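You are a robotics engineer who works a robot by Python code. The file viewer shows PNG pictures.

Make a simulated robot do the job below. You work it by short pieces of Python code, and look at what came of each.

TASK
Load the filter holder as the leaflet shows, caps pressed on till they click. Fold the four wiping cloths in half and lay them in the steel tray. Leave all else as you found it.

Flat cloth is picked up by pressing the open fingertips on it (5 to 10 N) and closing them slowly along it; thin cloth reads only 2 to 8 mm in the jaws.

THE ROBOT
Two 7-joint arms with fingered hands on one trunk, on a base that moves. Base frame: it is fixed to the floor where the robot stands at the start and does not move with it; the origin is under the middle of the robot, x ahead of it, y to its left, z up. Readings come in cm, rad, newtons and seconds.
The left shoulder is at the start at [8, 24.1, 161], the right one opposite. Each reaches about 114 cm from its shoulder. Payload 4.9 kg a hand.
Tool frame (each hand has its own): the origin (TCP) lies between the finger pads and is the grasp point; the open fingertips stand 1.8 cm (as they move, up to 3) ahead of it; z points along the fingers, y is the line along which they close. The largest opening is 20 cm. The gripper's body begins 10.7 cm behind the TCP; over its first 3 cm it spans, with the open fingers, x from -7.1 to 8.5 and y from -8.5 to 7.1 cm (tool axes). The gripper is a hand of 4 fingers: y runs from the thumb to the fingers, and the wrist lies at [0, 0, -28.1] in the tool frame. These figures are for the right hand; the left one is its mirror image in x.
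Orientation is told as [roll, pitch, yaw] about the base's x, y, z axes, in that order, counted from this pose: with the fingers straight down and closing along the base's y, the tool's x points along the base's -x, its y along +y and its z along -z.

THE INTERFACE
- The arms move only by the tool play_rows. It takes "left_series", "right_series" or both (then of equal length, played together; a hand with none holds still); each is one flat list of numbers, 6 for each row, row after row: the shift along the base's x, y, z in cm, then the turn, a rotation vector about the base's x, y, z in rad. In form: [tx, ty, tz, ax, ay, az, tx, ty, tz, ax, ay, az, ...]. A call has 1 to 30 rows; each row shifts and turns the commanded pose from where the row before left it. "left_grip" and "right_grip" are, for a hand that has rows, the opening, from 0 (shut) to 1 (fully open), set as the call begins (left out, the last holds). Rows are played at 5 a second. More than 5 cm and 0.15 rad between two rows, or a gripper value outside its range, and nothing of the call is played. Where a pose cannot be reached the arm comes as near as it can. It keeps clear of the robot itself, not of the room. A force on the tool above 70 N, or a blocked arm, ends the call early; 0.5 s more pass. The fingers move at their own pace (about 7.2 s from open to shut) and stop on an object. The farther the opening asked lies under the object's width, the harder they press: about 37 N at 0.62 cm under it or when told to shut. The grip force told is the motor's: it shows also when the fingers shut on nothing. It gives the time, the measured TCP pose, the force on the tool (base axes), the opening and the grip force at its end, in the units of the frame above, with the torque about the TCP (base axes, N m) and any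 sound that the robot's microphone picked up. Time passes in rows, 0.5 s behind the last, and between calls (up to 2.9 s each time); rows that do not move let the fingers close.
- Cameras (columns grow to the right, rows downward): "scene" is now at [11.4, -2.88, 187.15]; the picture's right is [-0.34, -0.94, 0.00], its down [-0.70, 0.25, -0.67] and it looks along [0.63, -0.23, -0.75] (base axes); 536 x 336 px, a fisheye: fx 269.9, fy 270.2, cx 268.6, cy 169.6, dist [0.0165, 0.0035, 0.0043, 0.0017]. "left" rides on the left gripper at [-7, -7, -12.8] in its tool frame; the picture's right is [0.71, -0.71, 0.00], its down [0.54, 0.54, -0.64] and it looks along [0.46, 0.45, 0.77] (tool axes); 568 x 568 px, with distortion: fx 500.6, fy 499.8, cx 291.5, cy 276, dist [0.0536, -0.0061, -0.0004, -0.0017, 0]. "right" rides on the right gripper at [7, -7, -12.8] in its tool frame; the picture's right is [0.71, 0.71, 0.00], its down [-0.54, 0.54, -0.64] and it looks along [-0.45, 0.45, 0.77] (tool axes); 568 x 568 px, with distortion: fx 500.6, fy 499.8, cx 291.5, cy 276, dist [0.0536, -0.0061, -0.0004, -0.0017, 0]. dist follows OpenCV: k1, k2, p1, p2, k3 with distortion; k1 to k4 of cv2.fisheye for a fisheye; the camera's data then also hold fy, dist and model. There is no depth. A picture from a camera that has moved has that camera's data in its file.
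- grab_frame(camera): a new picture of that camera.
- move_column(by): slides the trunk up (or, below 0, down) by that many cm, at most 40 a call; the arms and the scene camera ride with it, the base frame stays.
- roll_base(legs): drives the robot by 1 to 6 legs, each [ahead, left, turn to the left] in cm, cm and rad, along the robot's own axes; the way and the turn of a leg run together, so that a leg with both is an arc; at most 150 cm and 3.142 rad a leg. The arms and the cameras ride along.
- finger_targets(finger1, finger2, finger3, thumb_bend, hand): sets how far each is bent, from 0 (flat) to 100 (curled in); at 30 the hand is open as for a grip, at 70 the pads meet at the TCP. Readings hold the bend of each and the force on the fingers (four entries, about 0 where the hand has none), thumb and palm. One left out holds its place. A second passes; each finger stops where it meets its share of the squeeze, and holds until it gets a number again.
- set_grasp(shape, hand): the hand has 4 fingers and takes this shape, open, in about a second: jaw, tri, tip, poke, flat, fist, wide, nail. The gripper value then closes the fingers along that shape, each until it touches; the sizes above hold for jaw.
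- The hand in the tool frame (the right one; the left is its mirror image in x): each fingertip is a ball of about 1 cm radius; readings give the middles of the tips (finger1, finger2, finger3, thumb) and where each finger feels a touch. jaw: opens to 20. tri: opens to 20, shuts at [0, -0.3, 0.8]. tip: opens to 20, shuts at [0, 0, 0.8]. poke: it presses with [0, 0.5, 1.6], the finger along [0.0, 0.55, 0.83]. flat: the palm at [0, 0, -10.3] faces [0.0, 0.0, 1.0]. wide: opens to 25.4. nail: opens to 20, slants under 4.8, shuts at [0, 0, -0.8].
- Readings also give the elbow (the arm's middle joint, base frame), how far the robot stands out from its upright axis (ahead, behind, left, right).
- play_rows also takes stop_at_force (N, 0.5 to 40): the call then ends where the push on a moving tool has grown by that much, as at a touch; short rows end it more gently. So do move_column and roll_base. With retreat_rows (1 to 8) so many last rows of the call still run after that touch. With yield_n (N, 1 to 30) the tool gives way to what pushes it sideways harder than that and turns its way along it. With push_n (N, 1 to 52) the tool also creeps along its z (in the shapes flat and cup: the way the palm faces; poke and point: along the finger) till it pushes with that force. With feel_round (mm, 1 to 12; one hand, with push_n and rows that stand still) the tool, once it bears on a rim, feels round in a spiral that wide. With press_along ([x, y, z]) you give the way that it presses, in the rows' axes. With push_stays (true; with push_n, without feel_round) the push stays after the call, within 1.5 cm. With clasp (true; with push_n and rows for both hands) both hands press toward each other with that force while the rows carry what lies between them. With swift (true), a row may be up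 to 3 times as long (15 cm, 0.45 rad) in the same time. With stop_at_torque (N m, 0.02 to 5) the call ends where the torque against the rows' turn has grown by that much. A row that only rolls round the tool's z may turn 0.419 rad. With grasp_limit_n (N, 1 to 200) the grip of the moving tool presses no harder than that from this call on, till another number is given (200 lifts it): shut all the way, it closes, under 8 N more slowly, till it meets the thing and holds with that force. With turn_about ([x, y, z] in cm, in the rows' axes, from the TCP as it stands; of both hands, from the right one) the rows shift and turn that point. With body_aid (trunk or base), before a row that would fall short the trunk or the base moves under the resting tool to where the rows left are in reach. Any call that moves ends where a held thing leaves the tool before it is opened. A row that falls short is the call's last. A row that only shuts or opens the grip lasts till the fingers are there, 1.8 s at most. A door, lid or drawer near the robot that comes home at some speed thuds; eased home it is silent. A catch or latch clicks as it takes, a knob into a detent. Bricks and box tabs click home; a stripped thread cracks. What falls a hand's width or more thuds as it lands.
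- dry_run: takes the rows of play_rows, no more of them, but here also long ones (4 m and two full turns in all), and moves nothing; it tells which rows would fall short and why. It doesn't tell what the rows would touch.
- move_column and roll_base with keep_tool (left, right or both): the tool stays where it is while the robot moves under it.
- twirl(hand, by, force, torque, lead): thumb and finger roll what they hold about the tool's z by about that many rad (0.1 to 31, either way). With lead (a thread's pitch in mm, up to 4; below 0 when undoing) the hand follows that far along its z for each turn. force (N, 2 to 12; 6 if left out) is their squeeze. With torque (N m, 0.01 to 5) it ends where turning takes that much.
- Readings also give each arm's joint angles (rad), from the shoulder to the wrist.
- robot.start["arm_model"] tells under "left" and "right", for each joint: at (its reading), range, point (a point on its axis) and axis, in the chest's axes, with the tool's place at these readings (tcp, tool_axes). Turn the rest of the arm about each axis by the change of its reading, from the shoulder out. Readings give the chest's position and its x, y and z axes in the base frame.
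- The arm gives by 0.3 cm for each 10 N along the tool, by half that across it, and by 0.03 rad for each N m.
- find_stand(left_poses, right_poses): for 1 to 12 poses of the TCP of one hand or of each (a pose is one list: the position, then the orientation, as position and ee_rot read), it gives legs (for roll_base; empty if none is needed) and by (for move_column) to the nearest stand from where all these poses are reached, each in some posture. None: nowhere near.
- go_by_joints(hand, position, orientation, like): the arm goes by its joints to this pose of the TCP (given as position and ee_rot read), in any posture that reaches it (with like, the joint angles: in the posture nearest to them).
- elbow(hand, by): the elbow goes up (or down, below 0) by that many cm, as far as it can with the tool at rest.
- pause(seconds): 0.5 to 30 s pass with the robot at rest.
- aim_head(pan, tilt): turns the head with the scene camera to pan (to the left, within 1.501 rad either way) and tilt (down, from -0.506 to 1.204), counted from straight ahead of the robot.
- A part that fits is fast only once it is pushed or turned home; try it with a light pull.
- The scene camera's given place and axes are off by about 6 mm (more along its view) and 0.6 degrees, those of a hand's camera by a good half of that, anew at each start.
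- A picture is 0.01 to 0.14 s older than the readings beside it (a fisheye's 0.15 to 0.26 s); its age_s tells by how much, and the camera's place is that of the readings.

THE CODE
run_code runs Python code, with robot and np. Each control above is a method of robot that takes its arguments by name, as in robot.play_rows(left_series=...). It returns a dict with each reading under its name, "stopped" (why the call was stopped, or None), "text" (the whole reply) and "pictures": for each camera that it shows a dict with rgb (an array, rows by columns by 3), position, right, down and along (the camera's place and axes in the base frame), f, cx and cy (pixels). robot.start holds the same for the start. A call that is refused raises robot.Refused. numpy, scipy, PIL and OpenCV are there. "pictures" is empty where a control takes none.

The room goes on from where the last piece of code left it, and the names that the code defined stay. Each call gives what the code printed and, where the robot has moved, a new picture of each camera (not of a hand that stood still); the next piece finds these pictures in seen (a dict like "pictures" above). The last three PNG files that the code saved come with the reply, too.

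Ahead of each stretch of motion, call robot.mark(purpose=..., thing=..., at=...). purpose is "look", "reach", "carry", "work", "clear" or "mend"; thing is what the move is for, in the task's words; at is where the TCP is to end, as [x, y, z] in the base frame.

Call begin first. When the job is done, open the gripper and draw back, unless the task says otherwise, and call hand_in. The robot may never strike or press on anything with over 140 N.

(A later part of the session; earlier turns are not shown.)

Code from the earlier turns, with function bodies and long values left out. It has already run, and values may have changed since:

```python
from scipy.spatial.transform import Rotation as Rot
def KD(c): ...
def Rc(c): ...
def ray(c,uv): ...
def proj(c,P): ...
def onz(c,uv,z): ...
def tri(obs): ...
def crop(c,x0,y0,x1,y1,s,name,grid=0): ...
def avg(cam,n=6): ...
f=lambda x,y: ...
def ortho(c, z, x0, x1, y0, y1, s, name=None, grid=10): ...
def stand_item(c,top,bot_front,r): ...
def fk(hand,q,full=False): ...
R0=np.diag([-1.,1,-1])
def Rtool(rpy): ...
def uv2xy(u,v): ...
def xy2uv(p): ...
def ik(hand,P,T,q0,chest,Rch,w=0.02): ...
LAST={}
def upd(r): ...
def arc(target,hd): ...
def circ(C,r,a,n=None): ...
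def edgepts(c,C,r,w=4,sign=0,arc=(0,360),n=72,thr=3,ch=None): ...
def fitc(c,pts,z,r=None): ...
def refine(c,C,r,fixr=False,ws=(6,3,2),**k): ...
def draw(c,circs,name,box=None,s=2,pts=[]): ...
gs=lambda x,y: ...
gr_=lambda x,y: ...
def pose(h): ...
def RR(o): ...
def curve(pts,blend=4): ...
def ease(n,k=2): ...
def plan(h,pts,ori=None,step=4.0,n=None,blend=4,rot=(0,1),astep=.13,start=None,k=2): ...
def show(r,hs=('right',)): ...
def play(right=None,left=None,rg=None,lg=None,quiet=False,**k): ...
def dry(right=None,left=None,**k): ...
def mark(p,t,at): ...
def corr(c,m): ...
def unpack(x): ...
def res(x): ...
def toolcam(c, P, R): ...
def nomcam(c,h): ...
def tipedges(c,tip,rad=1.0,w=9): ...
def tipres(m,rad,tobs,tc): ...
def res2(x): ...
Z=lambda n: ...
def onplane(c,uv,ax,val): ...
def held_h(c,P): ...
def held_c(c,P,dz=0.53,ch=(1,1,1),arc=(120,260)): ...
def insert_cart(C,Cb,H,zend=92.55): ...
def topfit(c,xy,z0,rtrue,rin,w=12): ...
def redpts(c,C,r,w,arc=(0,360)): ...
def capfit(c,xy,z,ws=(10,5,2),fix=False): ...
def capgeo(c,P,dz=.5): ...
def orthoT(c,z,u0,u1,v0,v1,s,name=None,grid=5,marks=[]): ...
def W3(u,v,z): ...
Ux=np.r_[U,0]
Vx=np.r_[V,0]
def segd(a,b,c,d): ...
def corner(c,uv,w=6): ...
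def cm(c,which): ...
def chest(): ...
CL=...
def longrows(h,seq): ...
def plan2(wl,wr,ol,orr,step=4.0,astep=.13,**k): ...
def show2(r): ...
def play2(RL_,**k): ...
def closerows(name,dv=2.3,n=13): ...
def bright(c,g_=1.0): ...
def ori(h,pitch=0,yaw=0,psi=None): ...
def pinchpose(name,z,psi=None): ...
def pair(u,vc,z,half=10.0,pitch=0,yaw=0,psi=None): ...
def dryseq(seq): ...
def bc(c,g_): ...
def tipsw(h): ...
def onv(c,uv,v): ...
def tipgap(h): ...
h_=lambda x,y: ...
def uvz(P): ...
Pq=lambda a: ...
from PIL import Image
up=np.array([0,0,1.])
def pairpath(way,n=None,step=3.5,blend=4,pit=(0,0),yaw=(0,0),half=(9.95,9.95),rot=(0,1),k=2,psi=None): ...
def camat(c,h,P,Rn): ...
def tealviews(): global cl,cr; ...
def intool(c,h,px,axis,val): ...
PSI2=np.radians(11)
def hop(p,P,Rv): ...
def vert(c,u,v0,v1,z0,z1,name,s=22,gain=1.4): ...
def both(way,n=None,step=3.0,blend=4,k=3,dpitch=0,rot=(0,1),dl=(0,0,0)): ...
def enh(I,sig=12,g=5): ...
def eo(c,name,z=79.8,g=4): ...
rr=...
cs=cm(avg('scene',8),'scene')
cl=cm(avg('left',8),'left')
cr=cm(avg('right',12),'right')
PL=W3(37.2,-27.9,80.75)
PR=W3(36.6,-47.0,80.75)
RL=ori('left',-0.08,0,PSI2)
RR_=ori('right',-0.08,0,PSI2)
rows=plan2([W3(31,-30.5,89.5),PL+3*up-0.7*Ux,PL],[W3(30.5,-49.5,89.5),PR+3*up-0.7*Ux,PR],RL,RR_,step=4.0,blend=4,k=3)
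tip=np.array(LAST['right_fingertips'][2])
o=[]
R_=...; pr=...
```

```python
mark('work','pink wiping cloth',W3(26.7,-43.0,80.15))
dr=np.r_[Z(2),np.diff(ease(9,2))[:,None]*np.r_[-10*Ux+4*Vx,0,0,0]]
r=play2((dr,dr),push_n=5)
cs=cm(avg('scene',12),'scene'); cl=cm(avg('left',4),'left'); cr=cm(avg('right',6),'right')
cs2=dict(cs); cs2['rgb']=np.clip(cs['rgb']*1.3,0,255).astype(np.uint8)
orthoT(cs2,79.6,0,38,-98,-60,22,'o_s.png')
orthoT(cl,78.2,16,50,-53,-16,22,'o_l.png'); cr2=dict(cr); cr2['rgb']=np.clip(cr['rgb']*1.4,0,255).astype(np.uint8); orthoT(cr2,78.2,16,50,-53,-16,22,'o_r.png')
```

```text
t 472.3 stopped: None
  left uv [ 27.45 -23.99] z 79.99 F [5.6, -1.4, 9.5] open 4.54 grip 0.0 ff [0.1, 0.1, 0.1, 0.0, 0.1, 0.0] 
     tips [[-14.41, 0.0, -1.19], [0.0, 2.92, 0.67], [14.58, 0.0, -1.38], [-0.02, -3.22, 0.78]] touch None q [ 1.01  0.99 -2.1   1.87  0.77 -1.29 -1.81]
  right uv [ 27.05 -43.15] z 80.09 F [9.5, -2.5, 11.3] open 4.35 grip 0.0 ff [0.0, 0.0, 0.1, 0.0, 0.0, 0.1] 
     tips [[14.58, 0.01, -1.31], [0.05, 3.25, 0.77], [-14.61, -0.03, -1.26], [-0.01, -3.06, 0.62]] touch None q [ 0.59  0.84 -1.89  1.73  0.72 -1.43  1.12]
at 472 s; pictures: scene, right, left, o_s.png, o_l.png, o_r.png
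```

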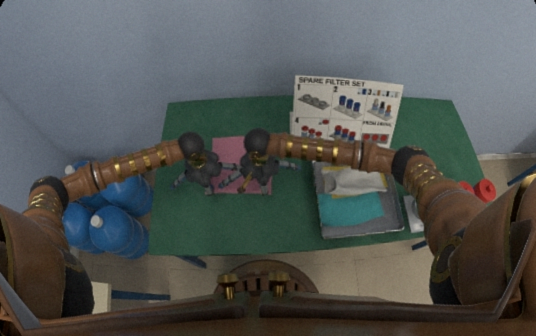

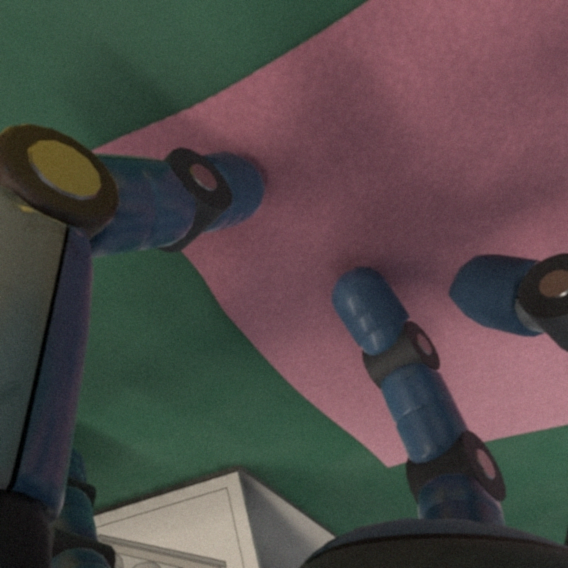

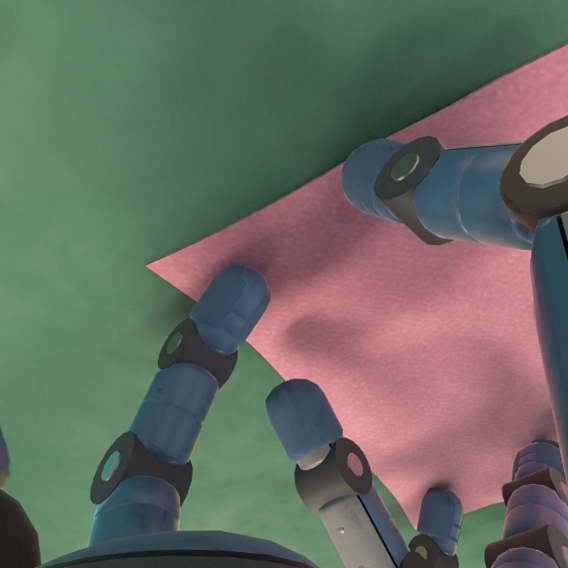

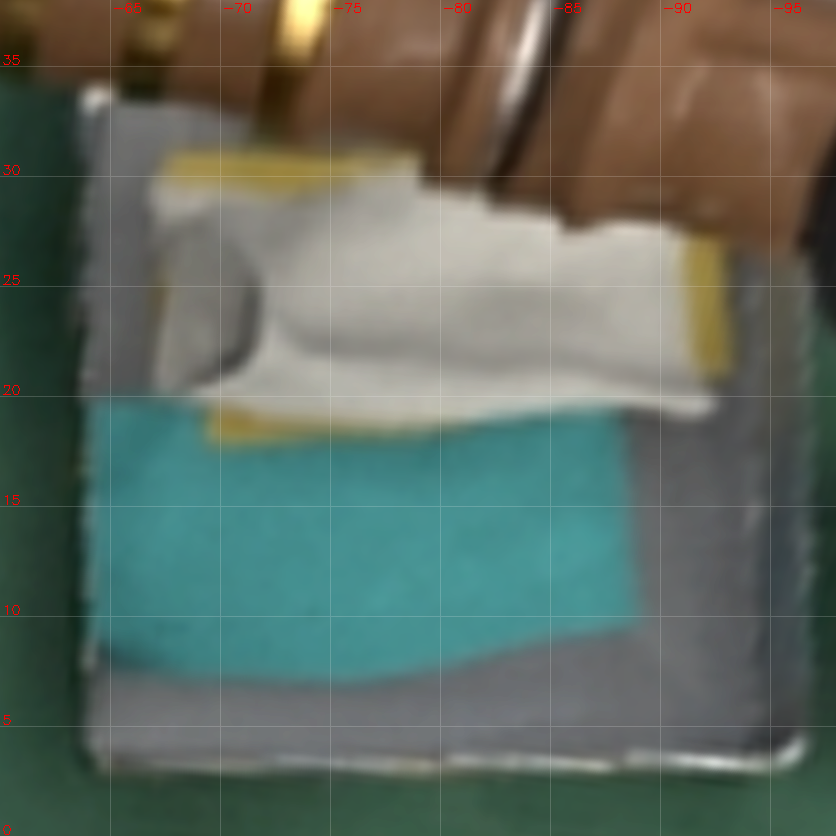

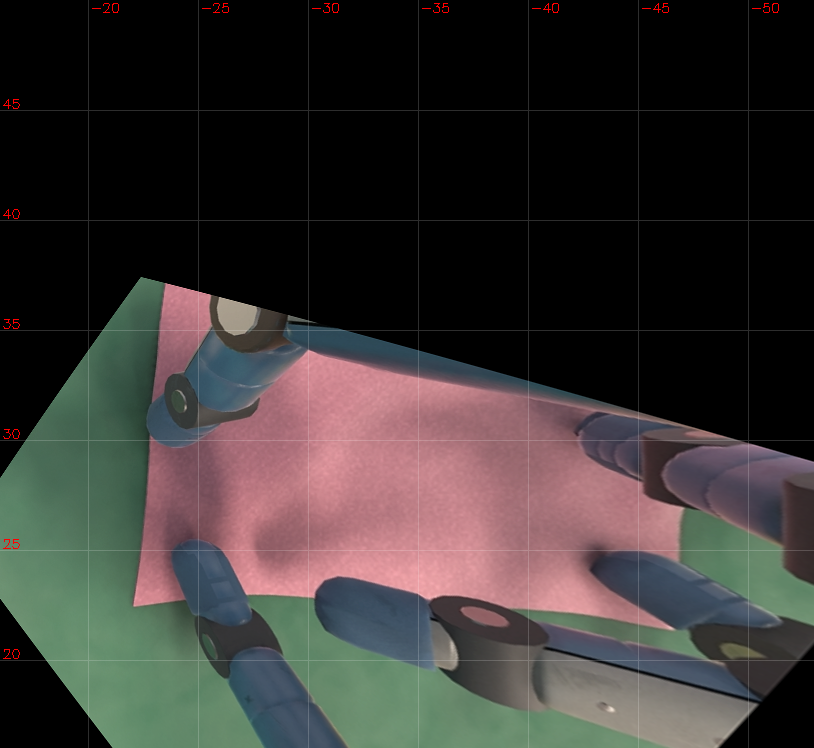

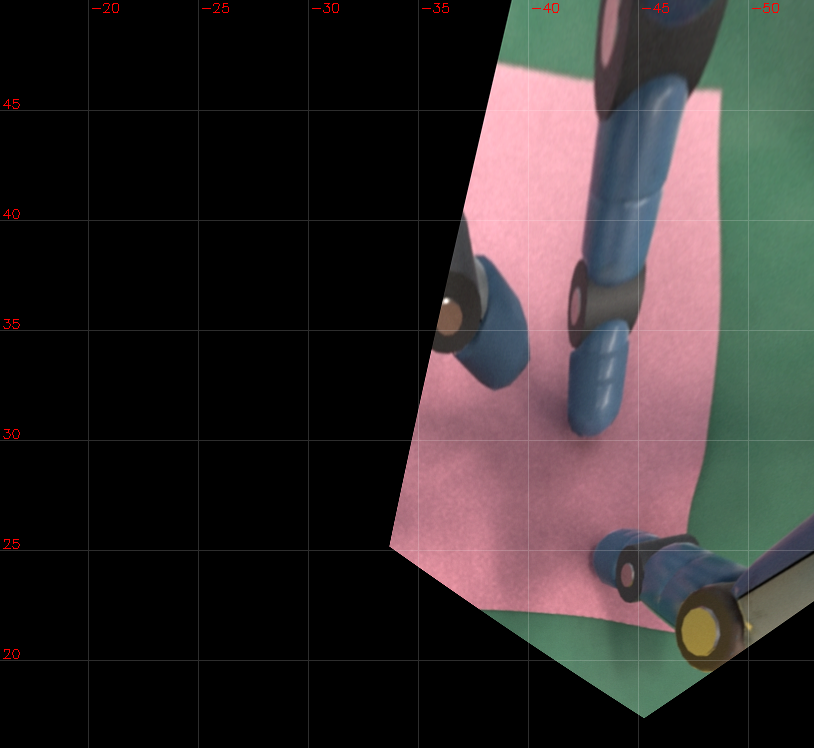

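```python
orthoT(cs2,78.2,16,52,-54,-16,20,'o_s.png')
CL['pink']=((35.2,-25.7),(33.85,-46.2))
(PL,RL),(PR,RR_)=pinchpose('pink',80.4,psi=PSI2)[0]
pl=pose('left')[0]; pr=pose('right')[0]
rows=plan2([pl+2.0*up+0.3*Ux,PL+1.7*up,PL],[pr+2.0*up+0.3*Ux,PR+1.7*up,PR],RL,RR_,step=1.7,blend=1.2)
mark('reach','pink wiping cloth',PR)
r=play2(rows,rg=4.8,lg=4.8)
cl=cm(avg('left',4),'left'); cr=cm(avg('right',6),'right')
orthoT(cl,78.2,16,50,-53,-16,22,'o_l.png'); cr2=dict(cr); cr2['rgb']=np.clip(cr['rgb']*1.4,0,255).astype(np.uint8); orthoT(cr2,78.2,16,50,-53,-16,22,'o_r.png')
for h in('left','right'): print(h,np.round([uvz(t) for t in tipsw(h)],2).tolist())
```

```text
t 474.8 stopped: None
  left uv [ 35.04 -25.64] z 80.05 F [-1.0, -0.6, 1.4] open 4.93 grip 0.1 ff [0.0, 0.0, 0.0, 0.0, 0.1, 0.0] 
     tips [[-14.41, 0.0, -1.19], [0.02, 3.43, 0.8], [14.58, 0.0, -1.38], [0.03, -3.4, 0.82]] touch None q [ 0.81  1.02 -1.94  1.62  0.97 -1.29 -2.  ]
  right uv [ 33.46 -46.  ] z 80.03 F [-0.8, 0.6, 1.5] open 4.8 grip 0.1 ff [0.0, 0.0, 0.0, 0.1, 0.1, 0.1] 
     tips [[14.58, 0.01, -1.31], [-0.05, 3.3, 0.8], [-14.61, -0.03, -1.26], [0.0, -3.42, 0.82]] touch None q [ 0.56  0.87 -1.76  1.56  0.86 -1.41  1.01]
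left [[33.19, -11.35, 81.24], [31.65, -26.1, 79.25], [36.92, -40.1, 81.43], [38.42, -25.23, 79.23]]
right [[31.67, -31.53, 81.37], [36.74, -45.64, 79.23], [35.23, -60.5, 81.26], [30.06, -46.42, 79.21]]
at 475 s; pictures: scene, right, left, o_s.png, o_l.png, o_r.png
```

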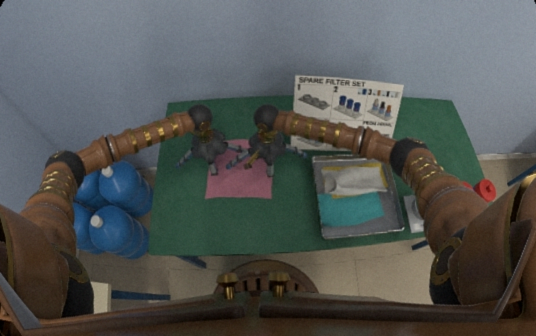

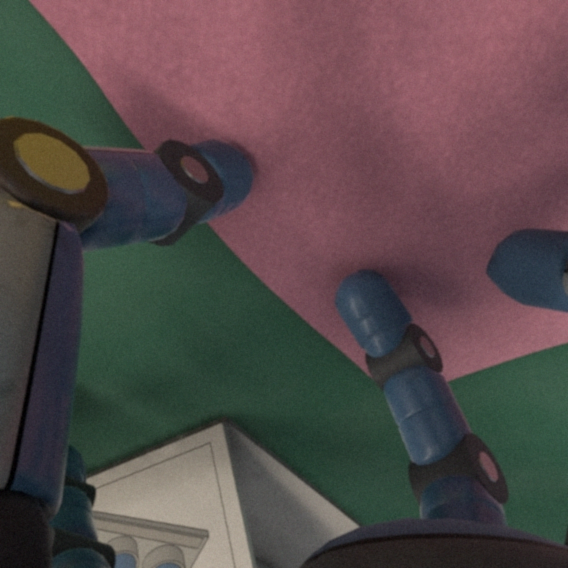

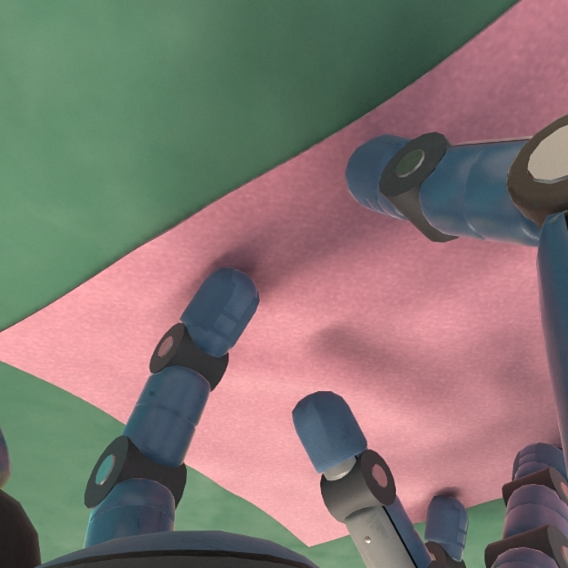

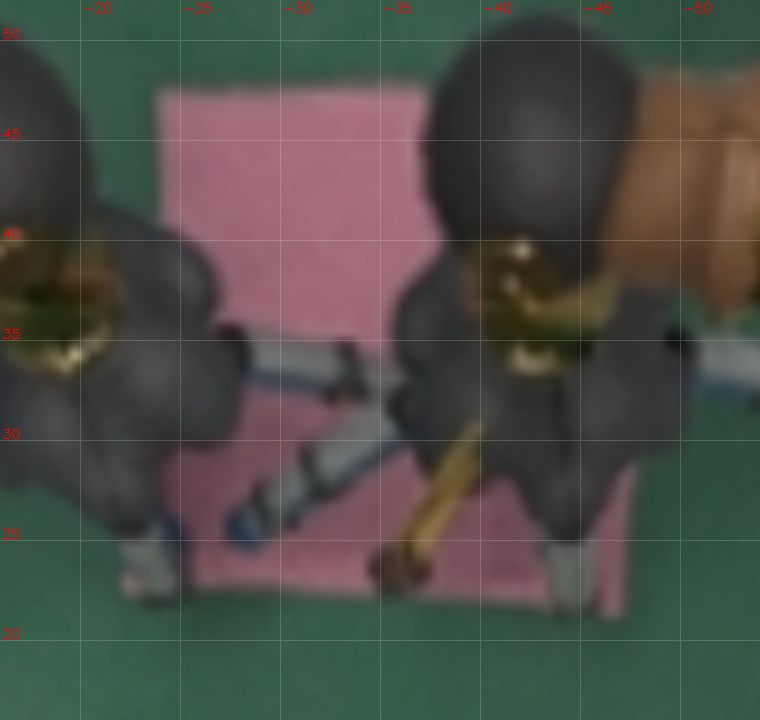

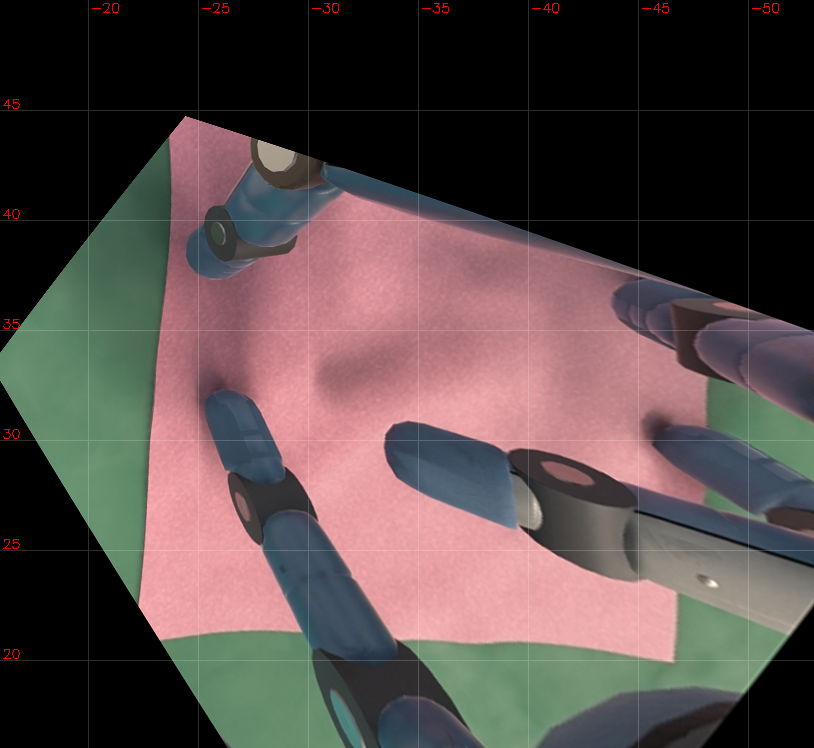

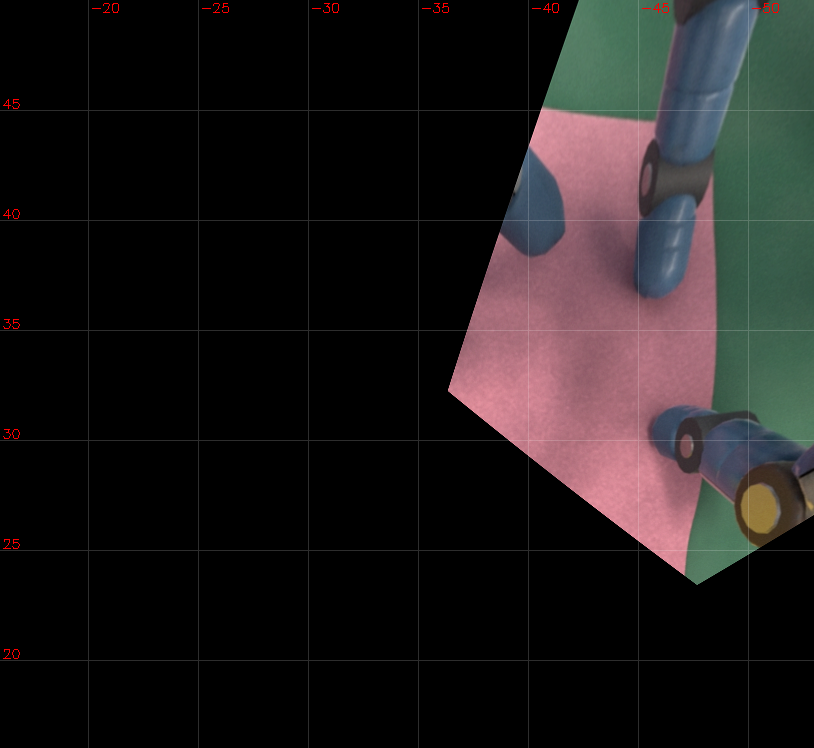

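```python
cs=cm(avg('scene',12),'scene'); cs2=dict(cs); cs2['rgb']=np.clip(cs['rgb']*1.3,0,255).astype(np.uint8)
orthoT(cs2,78.2,16,52,-54,-16,20,'o_s.png')
```

```text
at 475 s; pictures: o_s.png
```

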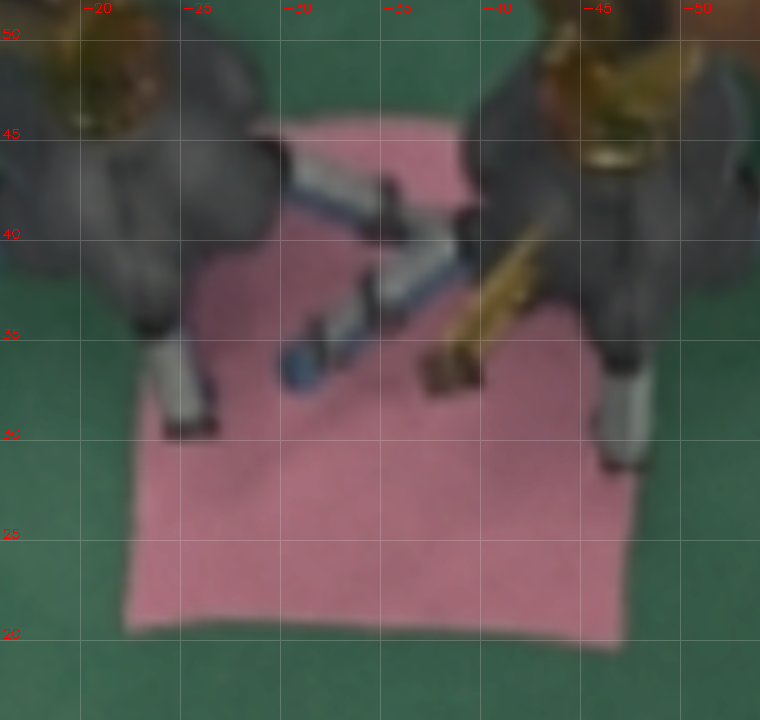

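```python
def hop2(d,zs=(0.6,0.3,0,-0.3,-0.4),f=(0,0.3,0.4,0.3,0)):
    return np.array([np.r_[d*a+z*up,0,0,0] for z,a in zip(zs,f)])
r=play2((hop2(-1.0*Ux),hop2(-1.55*Ux+0.1*Vx)))
r=play2((Z(7),Z(7)),push_n=8.5)
for h in('left','right'): print(h,np.round([uvz(t) for t in tipsw(h)],2).tolist())
cl=cm(avg('left',3),'left'); cr=cm(avg('right',4),'right')
orthoT(cl,78.2,16,50,-53,-16,22,'o_l.png'); cr2=dict(cr); cr2['rgb']=np.clip(cr['rgb']*1.4,0,255).astype(np.uint8); orthoT(cr2,78.2,16,50,-53,-16,22,'o_r.png')
```

```text
t 476.1 stopped: None
  left uv [ 33.51 -25.54] z 80.22 F [-0.2, 0.0, 1.5] open 4.93 grip 0.0 ff [0.0, 0.0, 0.1, 0.1, 0.0, 0.0] 
     tips [[-14.41, 0.0, -1.19], [0.02, 3.43, 0.8], [14.58, 0.0, -1.38], [0.03, -3.4, 0.82]] touch None q [ 0.84  1.02 -1.96  1.67  0.95 -1.3  -1.98]
  right uv [ 32.45 -46.03] z 80.25 F [1.3, 1.1, 0.0] open 4.7 grip 0.1 ff [0.0, 0.0, 0.1, 0.0, 0.0, 0.1] 
     tips [[14.58, 0.01, -1.31], [-0.05, 3.3, 0.8], [-14.61, -0.03, -1.26], [-0.01, -3.32, 0.8]] touch None q [ 0.57  0.87 -1.78  1.59  0.85 -1.42  1.03]
t 478.0 stopped: None
  left uv [ 33.41 -25.57] z 79.87 F [-2.1, -0.2, 6.4] open 4.69 grip 0.1 ff [0.0, 0.0, 0.0, 0.1, 0.0, 0.0] 
     tips [[-13.88, -0.08, -0.68], [0.06, 3.01, 0.7], [14.53, 0.02, -1.33], [-0.03, -3.01, 0.69]] touch None q [ 0.84  1.01 -1.97  1.66  0.94 -1.29 -1.99]
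  right uv [ 32.44 -46.06] z 80.0 F [-0.2, 1.1, 7.4] open 4.7 grip 0.0 ff [0.1, 0.0, 0.0, 0.0, 0.0, 0.0] 
     tips [[14.58, 0.01, -1.31], [0.01, 3.37, 0.79], [-14.61, -0.03, -1.26], [-0.01, -3.32, 0.8]] touch None q [ 0.57  0.87 -1.78  1.58  0.85 -1.42  1.02]
left [[31.82, -11.78, 80.55], [30.43, -25.99, 79.16], [35.13, -40.0, 81.2], [36.4, -25.18, 79.19]]
right [[30.65, -31.59, 81.34], [35.78, -45.63, 79.2], [34.22, -60.56, 81.23], [29.14, -46.48, 79.21]]
at 478 s; pictures: scene, right, left, o_l.png, o_r.png
```

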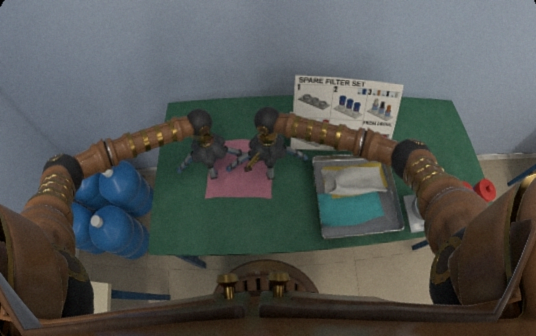

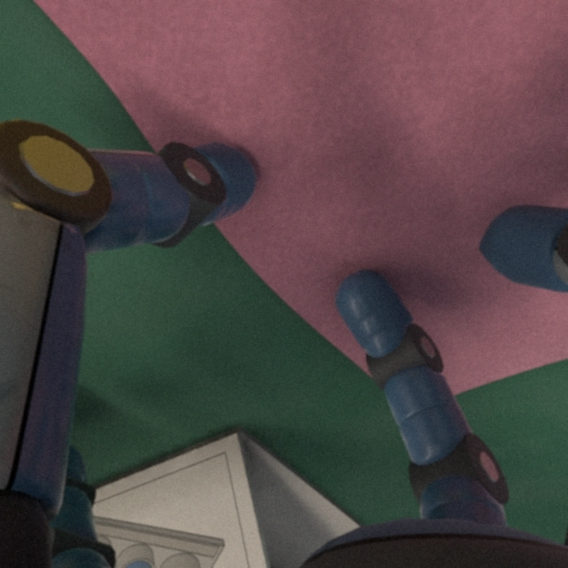

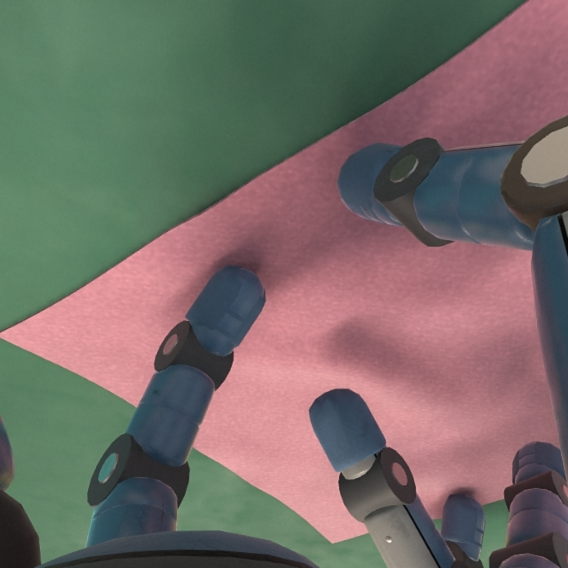

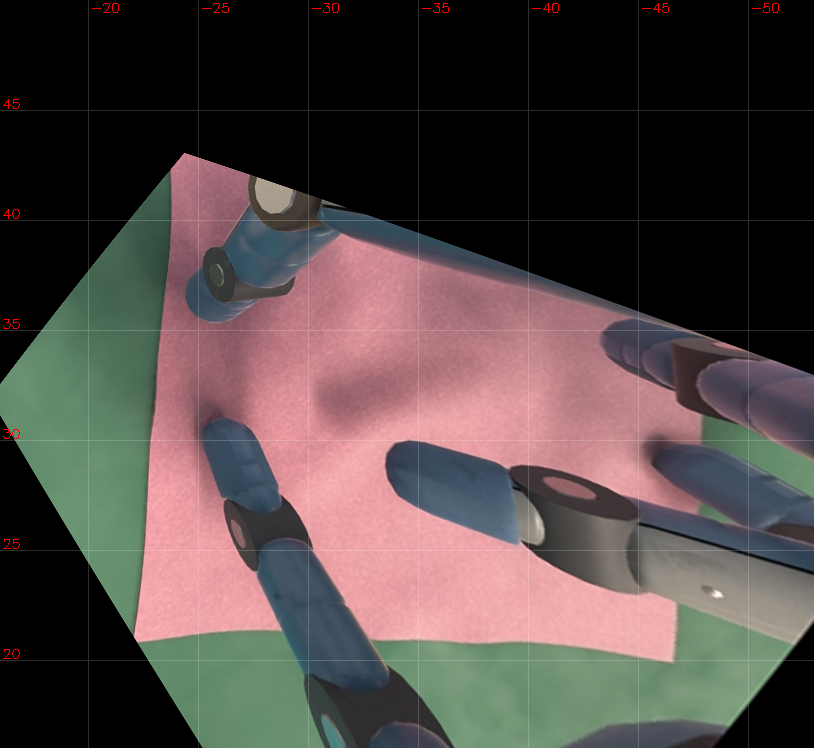

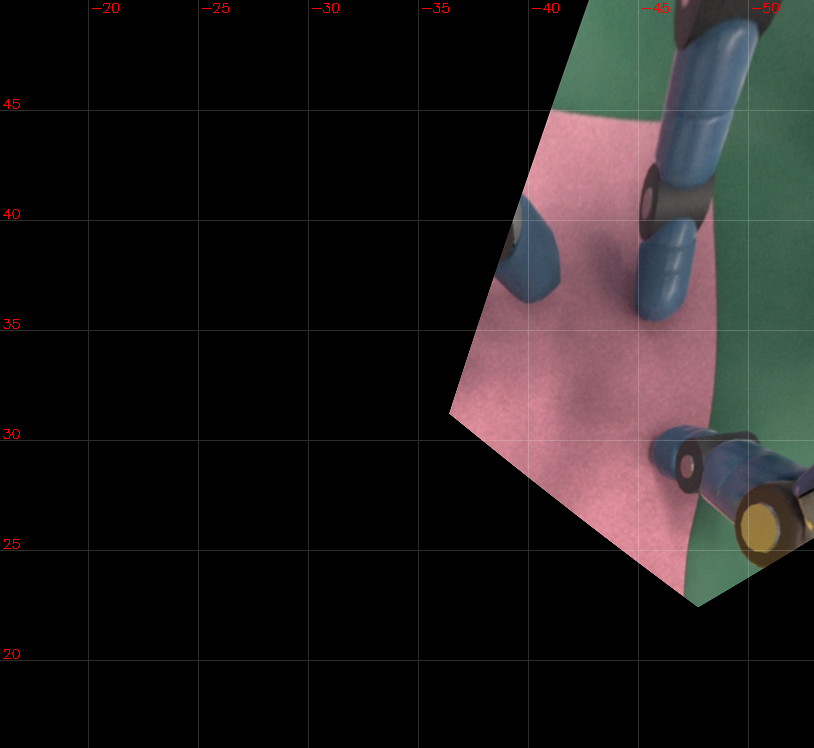

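```python
mark('work','pink wiping cloth',pose('right')[0])
rr=np.r_[np.tile([0,0,-0.08,0,0,0],(7,1)),Z(5)]
r=play2((rr,rr),rg=0,lg=0,push_n=10,grasp_limit_n=12)
for h in('left','right'): print(h,tipgap(h),np.round([uvz(t) for t in tipsw(h)],2).tolist())
```

```text
t 479.5 stopped: stopped in row 1 (right hand): the held thing left the tool; the commanded pose is now the measured one
  left uv [ 33.56 -25.45] z 79.95 F [-0.5, -0.8, 0.8] open 3.23 grip 11.6 ff [0.0, 0.1, 0.1, 0.0, 0.0, 0.0] 
     tips [[-13.02, 0.01, -0.27], [0.01, 1.05, -0.03], [13.22, -0.08, -0.15], [0.05, -1.46, 0.22]] touch None q [ 0.84  1.01 -1.96  1.66  0.95 -1.29 -1.99]
  right uv [ 32.54 -46.08] z 79.87 F [2.4, 0.0, 5.8] open 2.74 grip 0.1 ff [0.0, 0.0, 0.1, 0.0, 0.1, 0.1] 
     tips [[14.41, 0.02, -1.3], [0.01, 2.15, 0.68], [-14.55, -0.02, -1.32], [0.0, -2.13, 0.67]] touch None q [ 0.57  0.86 -1.78  1.58  0.85 -1.41  1.02]
  > stopped in row 1 (right hand): the held thing left the tool; the commanded pose is now the measured one
left 2.5227366093193315 [[31.98, -12.53, 80.22], [32.52, -25.59, 79.98], [35.22, -38.57, 80.1], [35.01, -25.33, 79.73]]
right 4.280023364422208 [[30.81, -31.78, 81.2], [34.67, -45.81, 79.19], [34.29, -60.53, 81.16], [30.42, -46.34, 79.2]]
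at 480 s; pictures: scene, right, left
```

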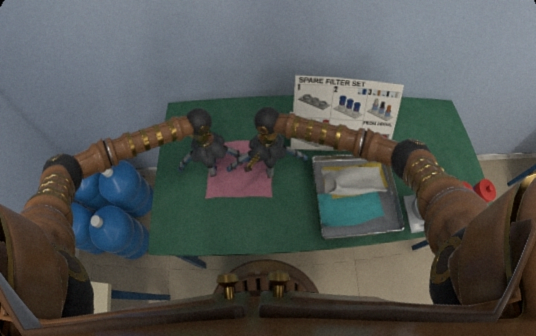

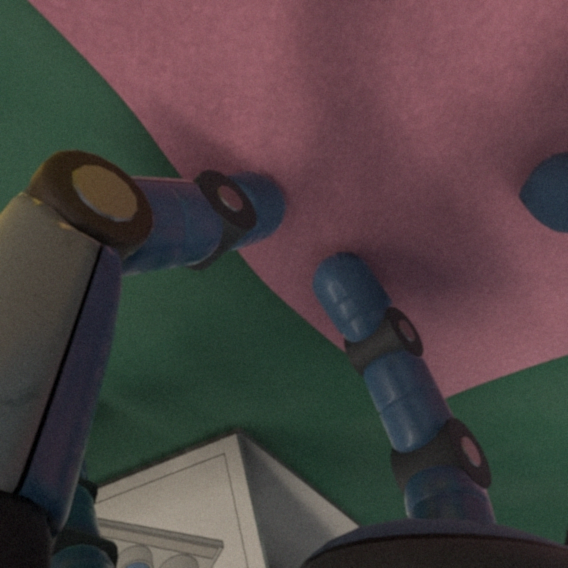

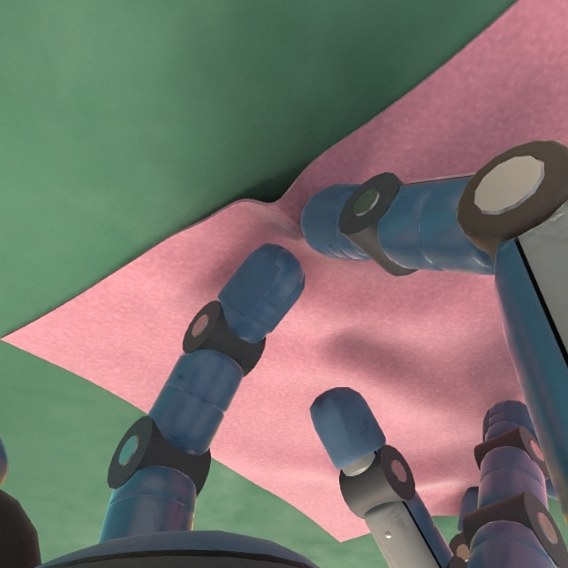

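```python
mark('mend','pink wiping cloth',W3(32.4,-46.1,80.0))
up2=np.array([[0,0,0.7,0,0,0],[0,0,0.7,0,0,0]])
r=play2((up2,up2))
pl=pose('left')[0]; pr=pose('right')[0]
def settle(p,P):
    f=np.array([0,0,0,0,0,0.05,0.15,0.25,0.3,0.25]); g=np.array([0.2]*5+[0]*5); d=P-p
    return np.c_[g[:,None]*np.r_[d[:2],0]+f[:,None]*np.r_[0,0,d[2]],np.zeros((10,3))]
r=play2((settle(pr,W3(32.4,-46.1,80.3)),settle(pl,W3(33.55,-25.7,80.3))),rg=6.4,lg=6.2)
r=play2((Z(7),Z(7)),push_n=4)
for h in('left','right'): print(h,np.round([uvz(t) for t in tipsw(h)],2).tolist())
cl=cm(avg('left',3),'left'); cr=cm(avg('right',4),'right')
orthoT(cl,78.2,16,50,-53,-16,22,'o_l.png'); cr2=dict(cr); cr2['rgb']=np.clip(cr['rgb']*1.4,0,255).astype(np.uint8); orthoT(cr2,78.2,16,50,-53,-16,22,'o_r.png')
```

```text
t 480.8 stopped: None
  left uv [ 33.59 -25.47] z 81.36 F [-0.7, -0.2, 0.8] open 0.0 grip 4.3 ff [0.1, 0.0, 0.0, 0.1, 0.1, 0.0] 
     tips [[-14.62, 0.07, -1.29], [-0.01, 1.11, 0.98], [14.26, 0.02, -1.05], [0.0, -0.82, 0.79]] touch None q [ 0.84  1.03 -1.95  1.69  0.96 -1.31 -1.98]
  right uv [ 32.5 -46.1] z 81.07 F [0.8, -0.2, 0.1] open 1.6 grip 11.8 ff [0.0, 0.1, 0.0, 0.0, 0.1, 0.0] 
     tips [[12.99, 0.02, -0.2], [-0.05, 0.54, 0.16], [-12.99, 0.0, -0.22], [-0.01, -0.92, 0.32]] touch None q [ 0.57  0.87 -1.77  1.61  0.86 -1.44  1.03]
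t 483.7 stopped: None
  left uv [ 33.57 -25.77] z 80.2 F [-1.7, -0.9, 0.6] open 6.16 grip 0.0 ff [0.1, 0.0, 0.0, 0.0, 0.0, 0.1] 
     tips [[-14.46, 0.01, -1.12], [0.0, 4.03, 0.83], [14.53, 0.04, -1.32], [0.01, -4.07, 0.77]] touch None q [ 0.83  1.01 -1.96  1.67  0.95 -1.3  -1.98]
  right uv [ 32.33 -46.1 ] z 80.24 F [1.4, 0.0, 1.1] open 6.38 grip 0.1 ff [0.1, 0.1, 0.1, 0.0, 0.0, 0.0] 
     tips [[14.58, 0.05, -1.26], [0.02, 4.09, 0.79], [-14.55, 0.03, -1.31], [0.0, -4.13, 0.76]] touch None q [ 0.57  0.86 -1.78  1.59  0.85 -1.43  1.02]
t 485.5 stopped: None
  left uv [ 33.54 -25.74] z 79.98 F [-0.1, -1.9, 3.7] open 6.27 grip 0.1 ff [0.0, 0.0, 0.0, 0.1, 0.1, 0.1] 
     tips [[-14.46, 0.01, -1.12], [0.07, 4.05, 0.77], [14.53, 0.04, -1.32], [0.01, -4.07, 0.77]] touch None q [ 0.83  1.01 -1.96  1.66  0.95 -1.29 -1.99]
  right uv [ 32.4  -46.08] z 79.98 F [2.3, 0.1, 3.1] open 6.43 grip 0.1 ff [0.0, 0.0, 0.0, 0.0, 0.0, 0.0] 
     tips [[14.58, 0.05, -1.26], [0.02, 4.09, 0.79], [-14.55, 0.03, -1.31], [0.0, -4.13, 0.76]] touch None q [ 0.57  0.86 -1.78  1.58  0.84 -1.42  1.02]
left [[31.79, -11.39, 81.1], [29.52, -26.3, 79.21], [35.24, -40.17, 81.3], [37.58, -25.26, 79.21]]
right [[30.68, -31.61, 81.27], [36.45, -45.56, 79.18], [34.2, -60.52, 81.26], [28.3, -46.58, 79.23]]
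at 485 s; pictures: scene, right, left, o_l.png, o_r.png
```

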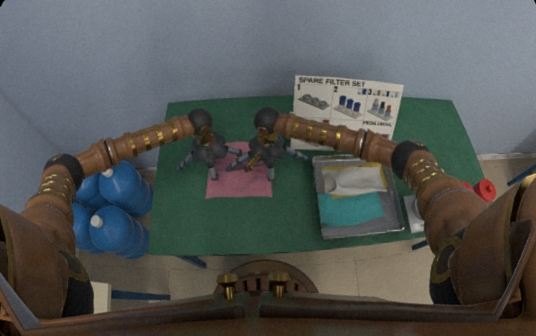

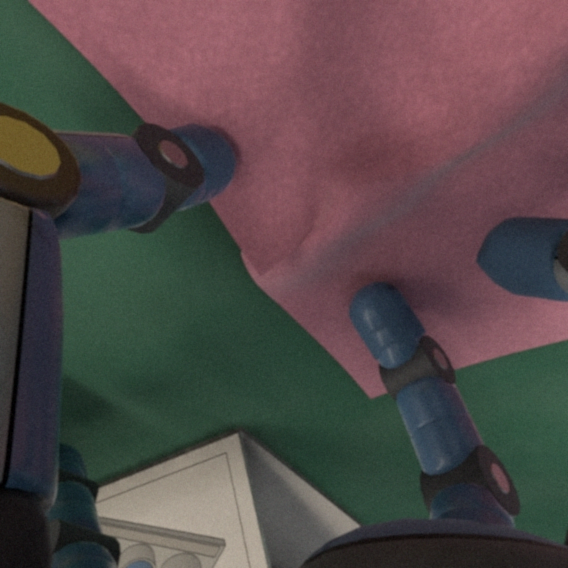

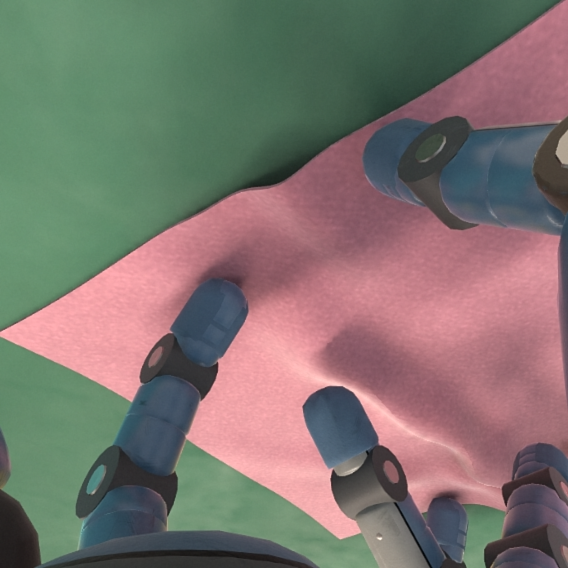

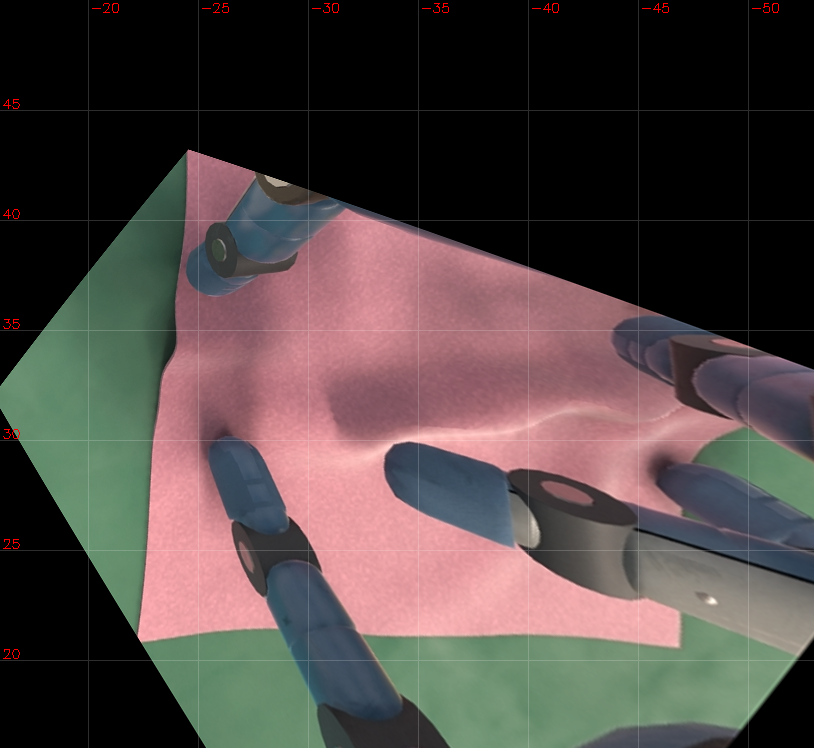

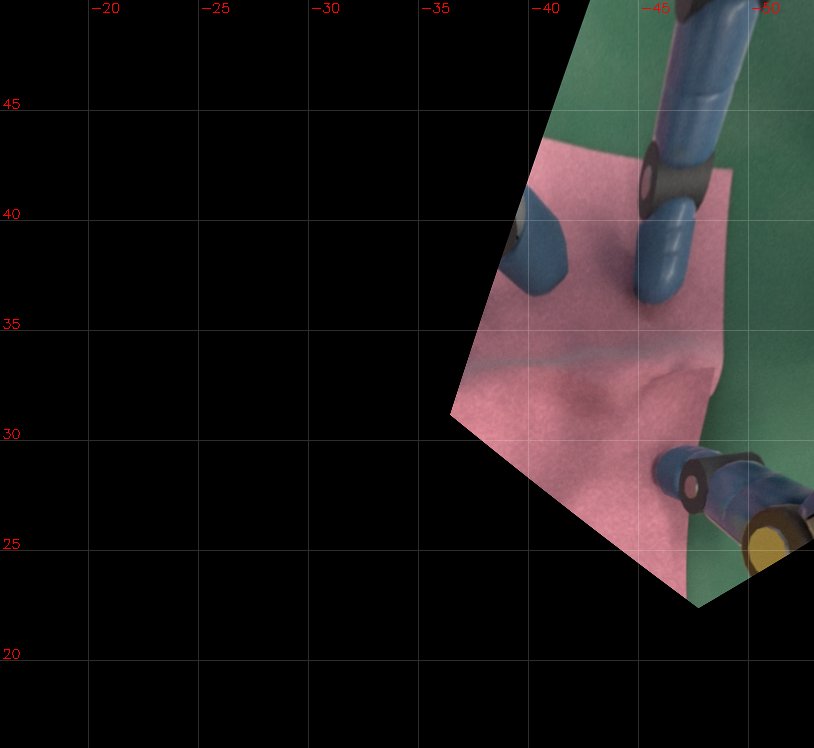

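```python
mark('work','pink wiping cloth',pose('right')[0])
e1=np.array([[0,0,0.09,0,0,0]])
r=play2((e1,e1))
rr=Z(9)
r=play2((rr,rr),rg=1.3,lg=1.3,grasp_limit_n=7)
for h in('left','right'): print(h,tipgap(h),np.round([uvz(t) for t in tipsw(h)],2).tolist())
```

```text
t 485.9 stopped: None
  left uv [ 33.53 -25.77] z 80.01 F [-0.4, -0.4, 2.8] open 6.22 grip 0.1 ff [0.1, 0.0, 0.0, 0.1, 0.0, 0.0] 
     tips [[-14.46, 0.01, -1.12], [0.07, 4.17, 0.86], [14.53, 0.04, -1.32], [0.01, -4.07, 0.77]] touch None q [ 0.83  1.01 -1.96  1.67  0.95 -1.29 -1.98]
  right uv [ 32.39 -46.03] z 80.0 F [2.0, -0.1, 1.7] open 6.48 grip 0.1 ff [0.0, 0.0, 0.0, 0.1, 0.0, 0.1] 
     tips [[14.58, 0.05, -1.26], [0.02, 4.13, 0.81], [-14.55, 0.03, -1.31], [0.0, -4.13, 0.76]] touch None q [ 0.57  0.86 -1.78  1.58  0.85 -1.42  1.02]
t 489.8 stopped: None
  left uv [ 33.59 -25.75] z 80.03 F [-0.6, -0.6, 1.7] open 1.15 grip 0.0 ff [0.1, 0.1, 0.1, 0.0, 0.1, 0.0] 
     tips [[-12.65, 0.01, 0.11], [-0.01, 1.13, 0.62], [12.7, 0.01, 0.07], [0.04, -1.38, 0.73]] touch None q [ 0.83  1.01 -1.96  1.66  0.95 -1.29 -1.99]
  right uv [ 32.4  -46.03] z 80.0 F [1.8, 0.1, 1.2] open 1.58 grip 7.1 ff [0.1, 0.0, 0.0, 0.1, 0.0, 0.1] 
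     tips [[11.64, -0.05, 0.56], [0.01, 0.98, 0.43], [-11.47, -0.04, 0.58], [0.04, -1.1, 0.54]] touch None q [ 0.57  0.86 -1.78  1.58  0.85 -1.42  1.02]
left 2.5129066835041844 [[32.06, -13.19, 79.92], [32.46, -25.87, 79.41], [35.1, -38.36, 79.96], [34.96, -25.62, 79.3]]
right 2.083122656014283 [[30.91, -34.49, 79.46], [33.37, -45.9, 79.57], [33.78, -57.42, 79.4], [31.31, -46.13, 79.46]]
at 490 s; pictures: scene, right, left
```

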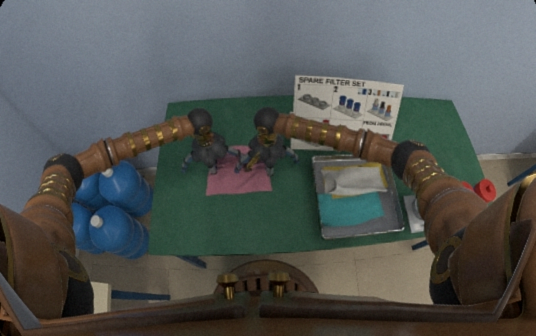

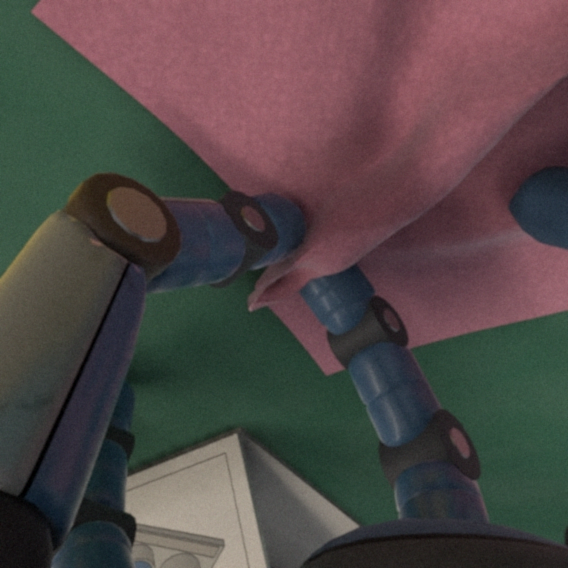

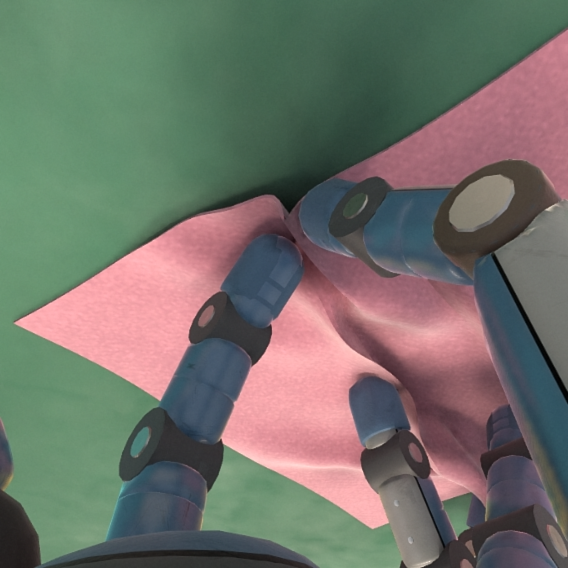

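```python
cl=cm(avg('left',4),'left'); cr=cm(avg('right',6),'right'); cs=cm(avg('scene',10),'scene')
Image.fromarray(cl['rgb'][130:370,170:410]).resize((960,960),Image.LANCZOS).save('zl.png')
Image.fromarray(np.clip(cr['rgb'][150:390,190:430]*1.6,0,255).astype(np.uint8)).resize((960,960),Image.LANCZOS).save('zr.png')
cs2=dict(cs); cs2['rgb']=np.clip(cs['rgb']*1.3,0,255).astype(np.uint8); orthoT(cs2,78.2,16,52,-54,-16,20,'o_s.png')
print('NL',np.round(uvz(onz(cl,(14,323),78.2)),1),'NR',np.round(uvz(onz(cl,(372,529),78.2)),1),np.round(uvz(onz(cr,(31,12),78.2)),1),'FR',np.round(uvz(onz(cr,(327,375),78.2)),1))
for z in(79,80,81): print(np.round(uvz(onz(cl,(289,213),z)),1),np.round(uvz(onz(cr,(249,309),z+1)),1))
```

```text
NL [ 22.  -22.3  78.2] NR [ 23.1 -47.   78.2] [ 23.  -47.3  78.2] FR [ 39.6 -49.8  78.2]
[ 34.1 -24.7  79. ] [ 33.2 -48.7  80. ]
[ 34.5 -24.2  80. ] [ 32.5 -48.   81. ]
[ 34.9 -23.7  81. ] [ 31.8 -47.3  82. ]
at 490 s; pictures: zl.png, zr.png, o_s.png
```

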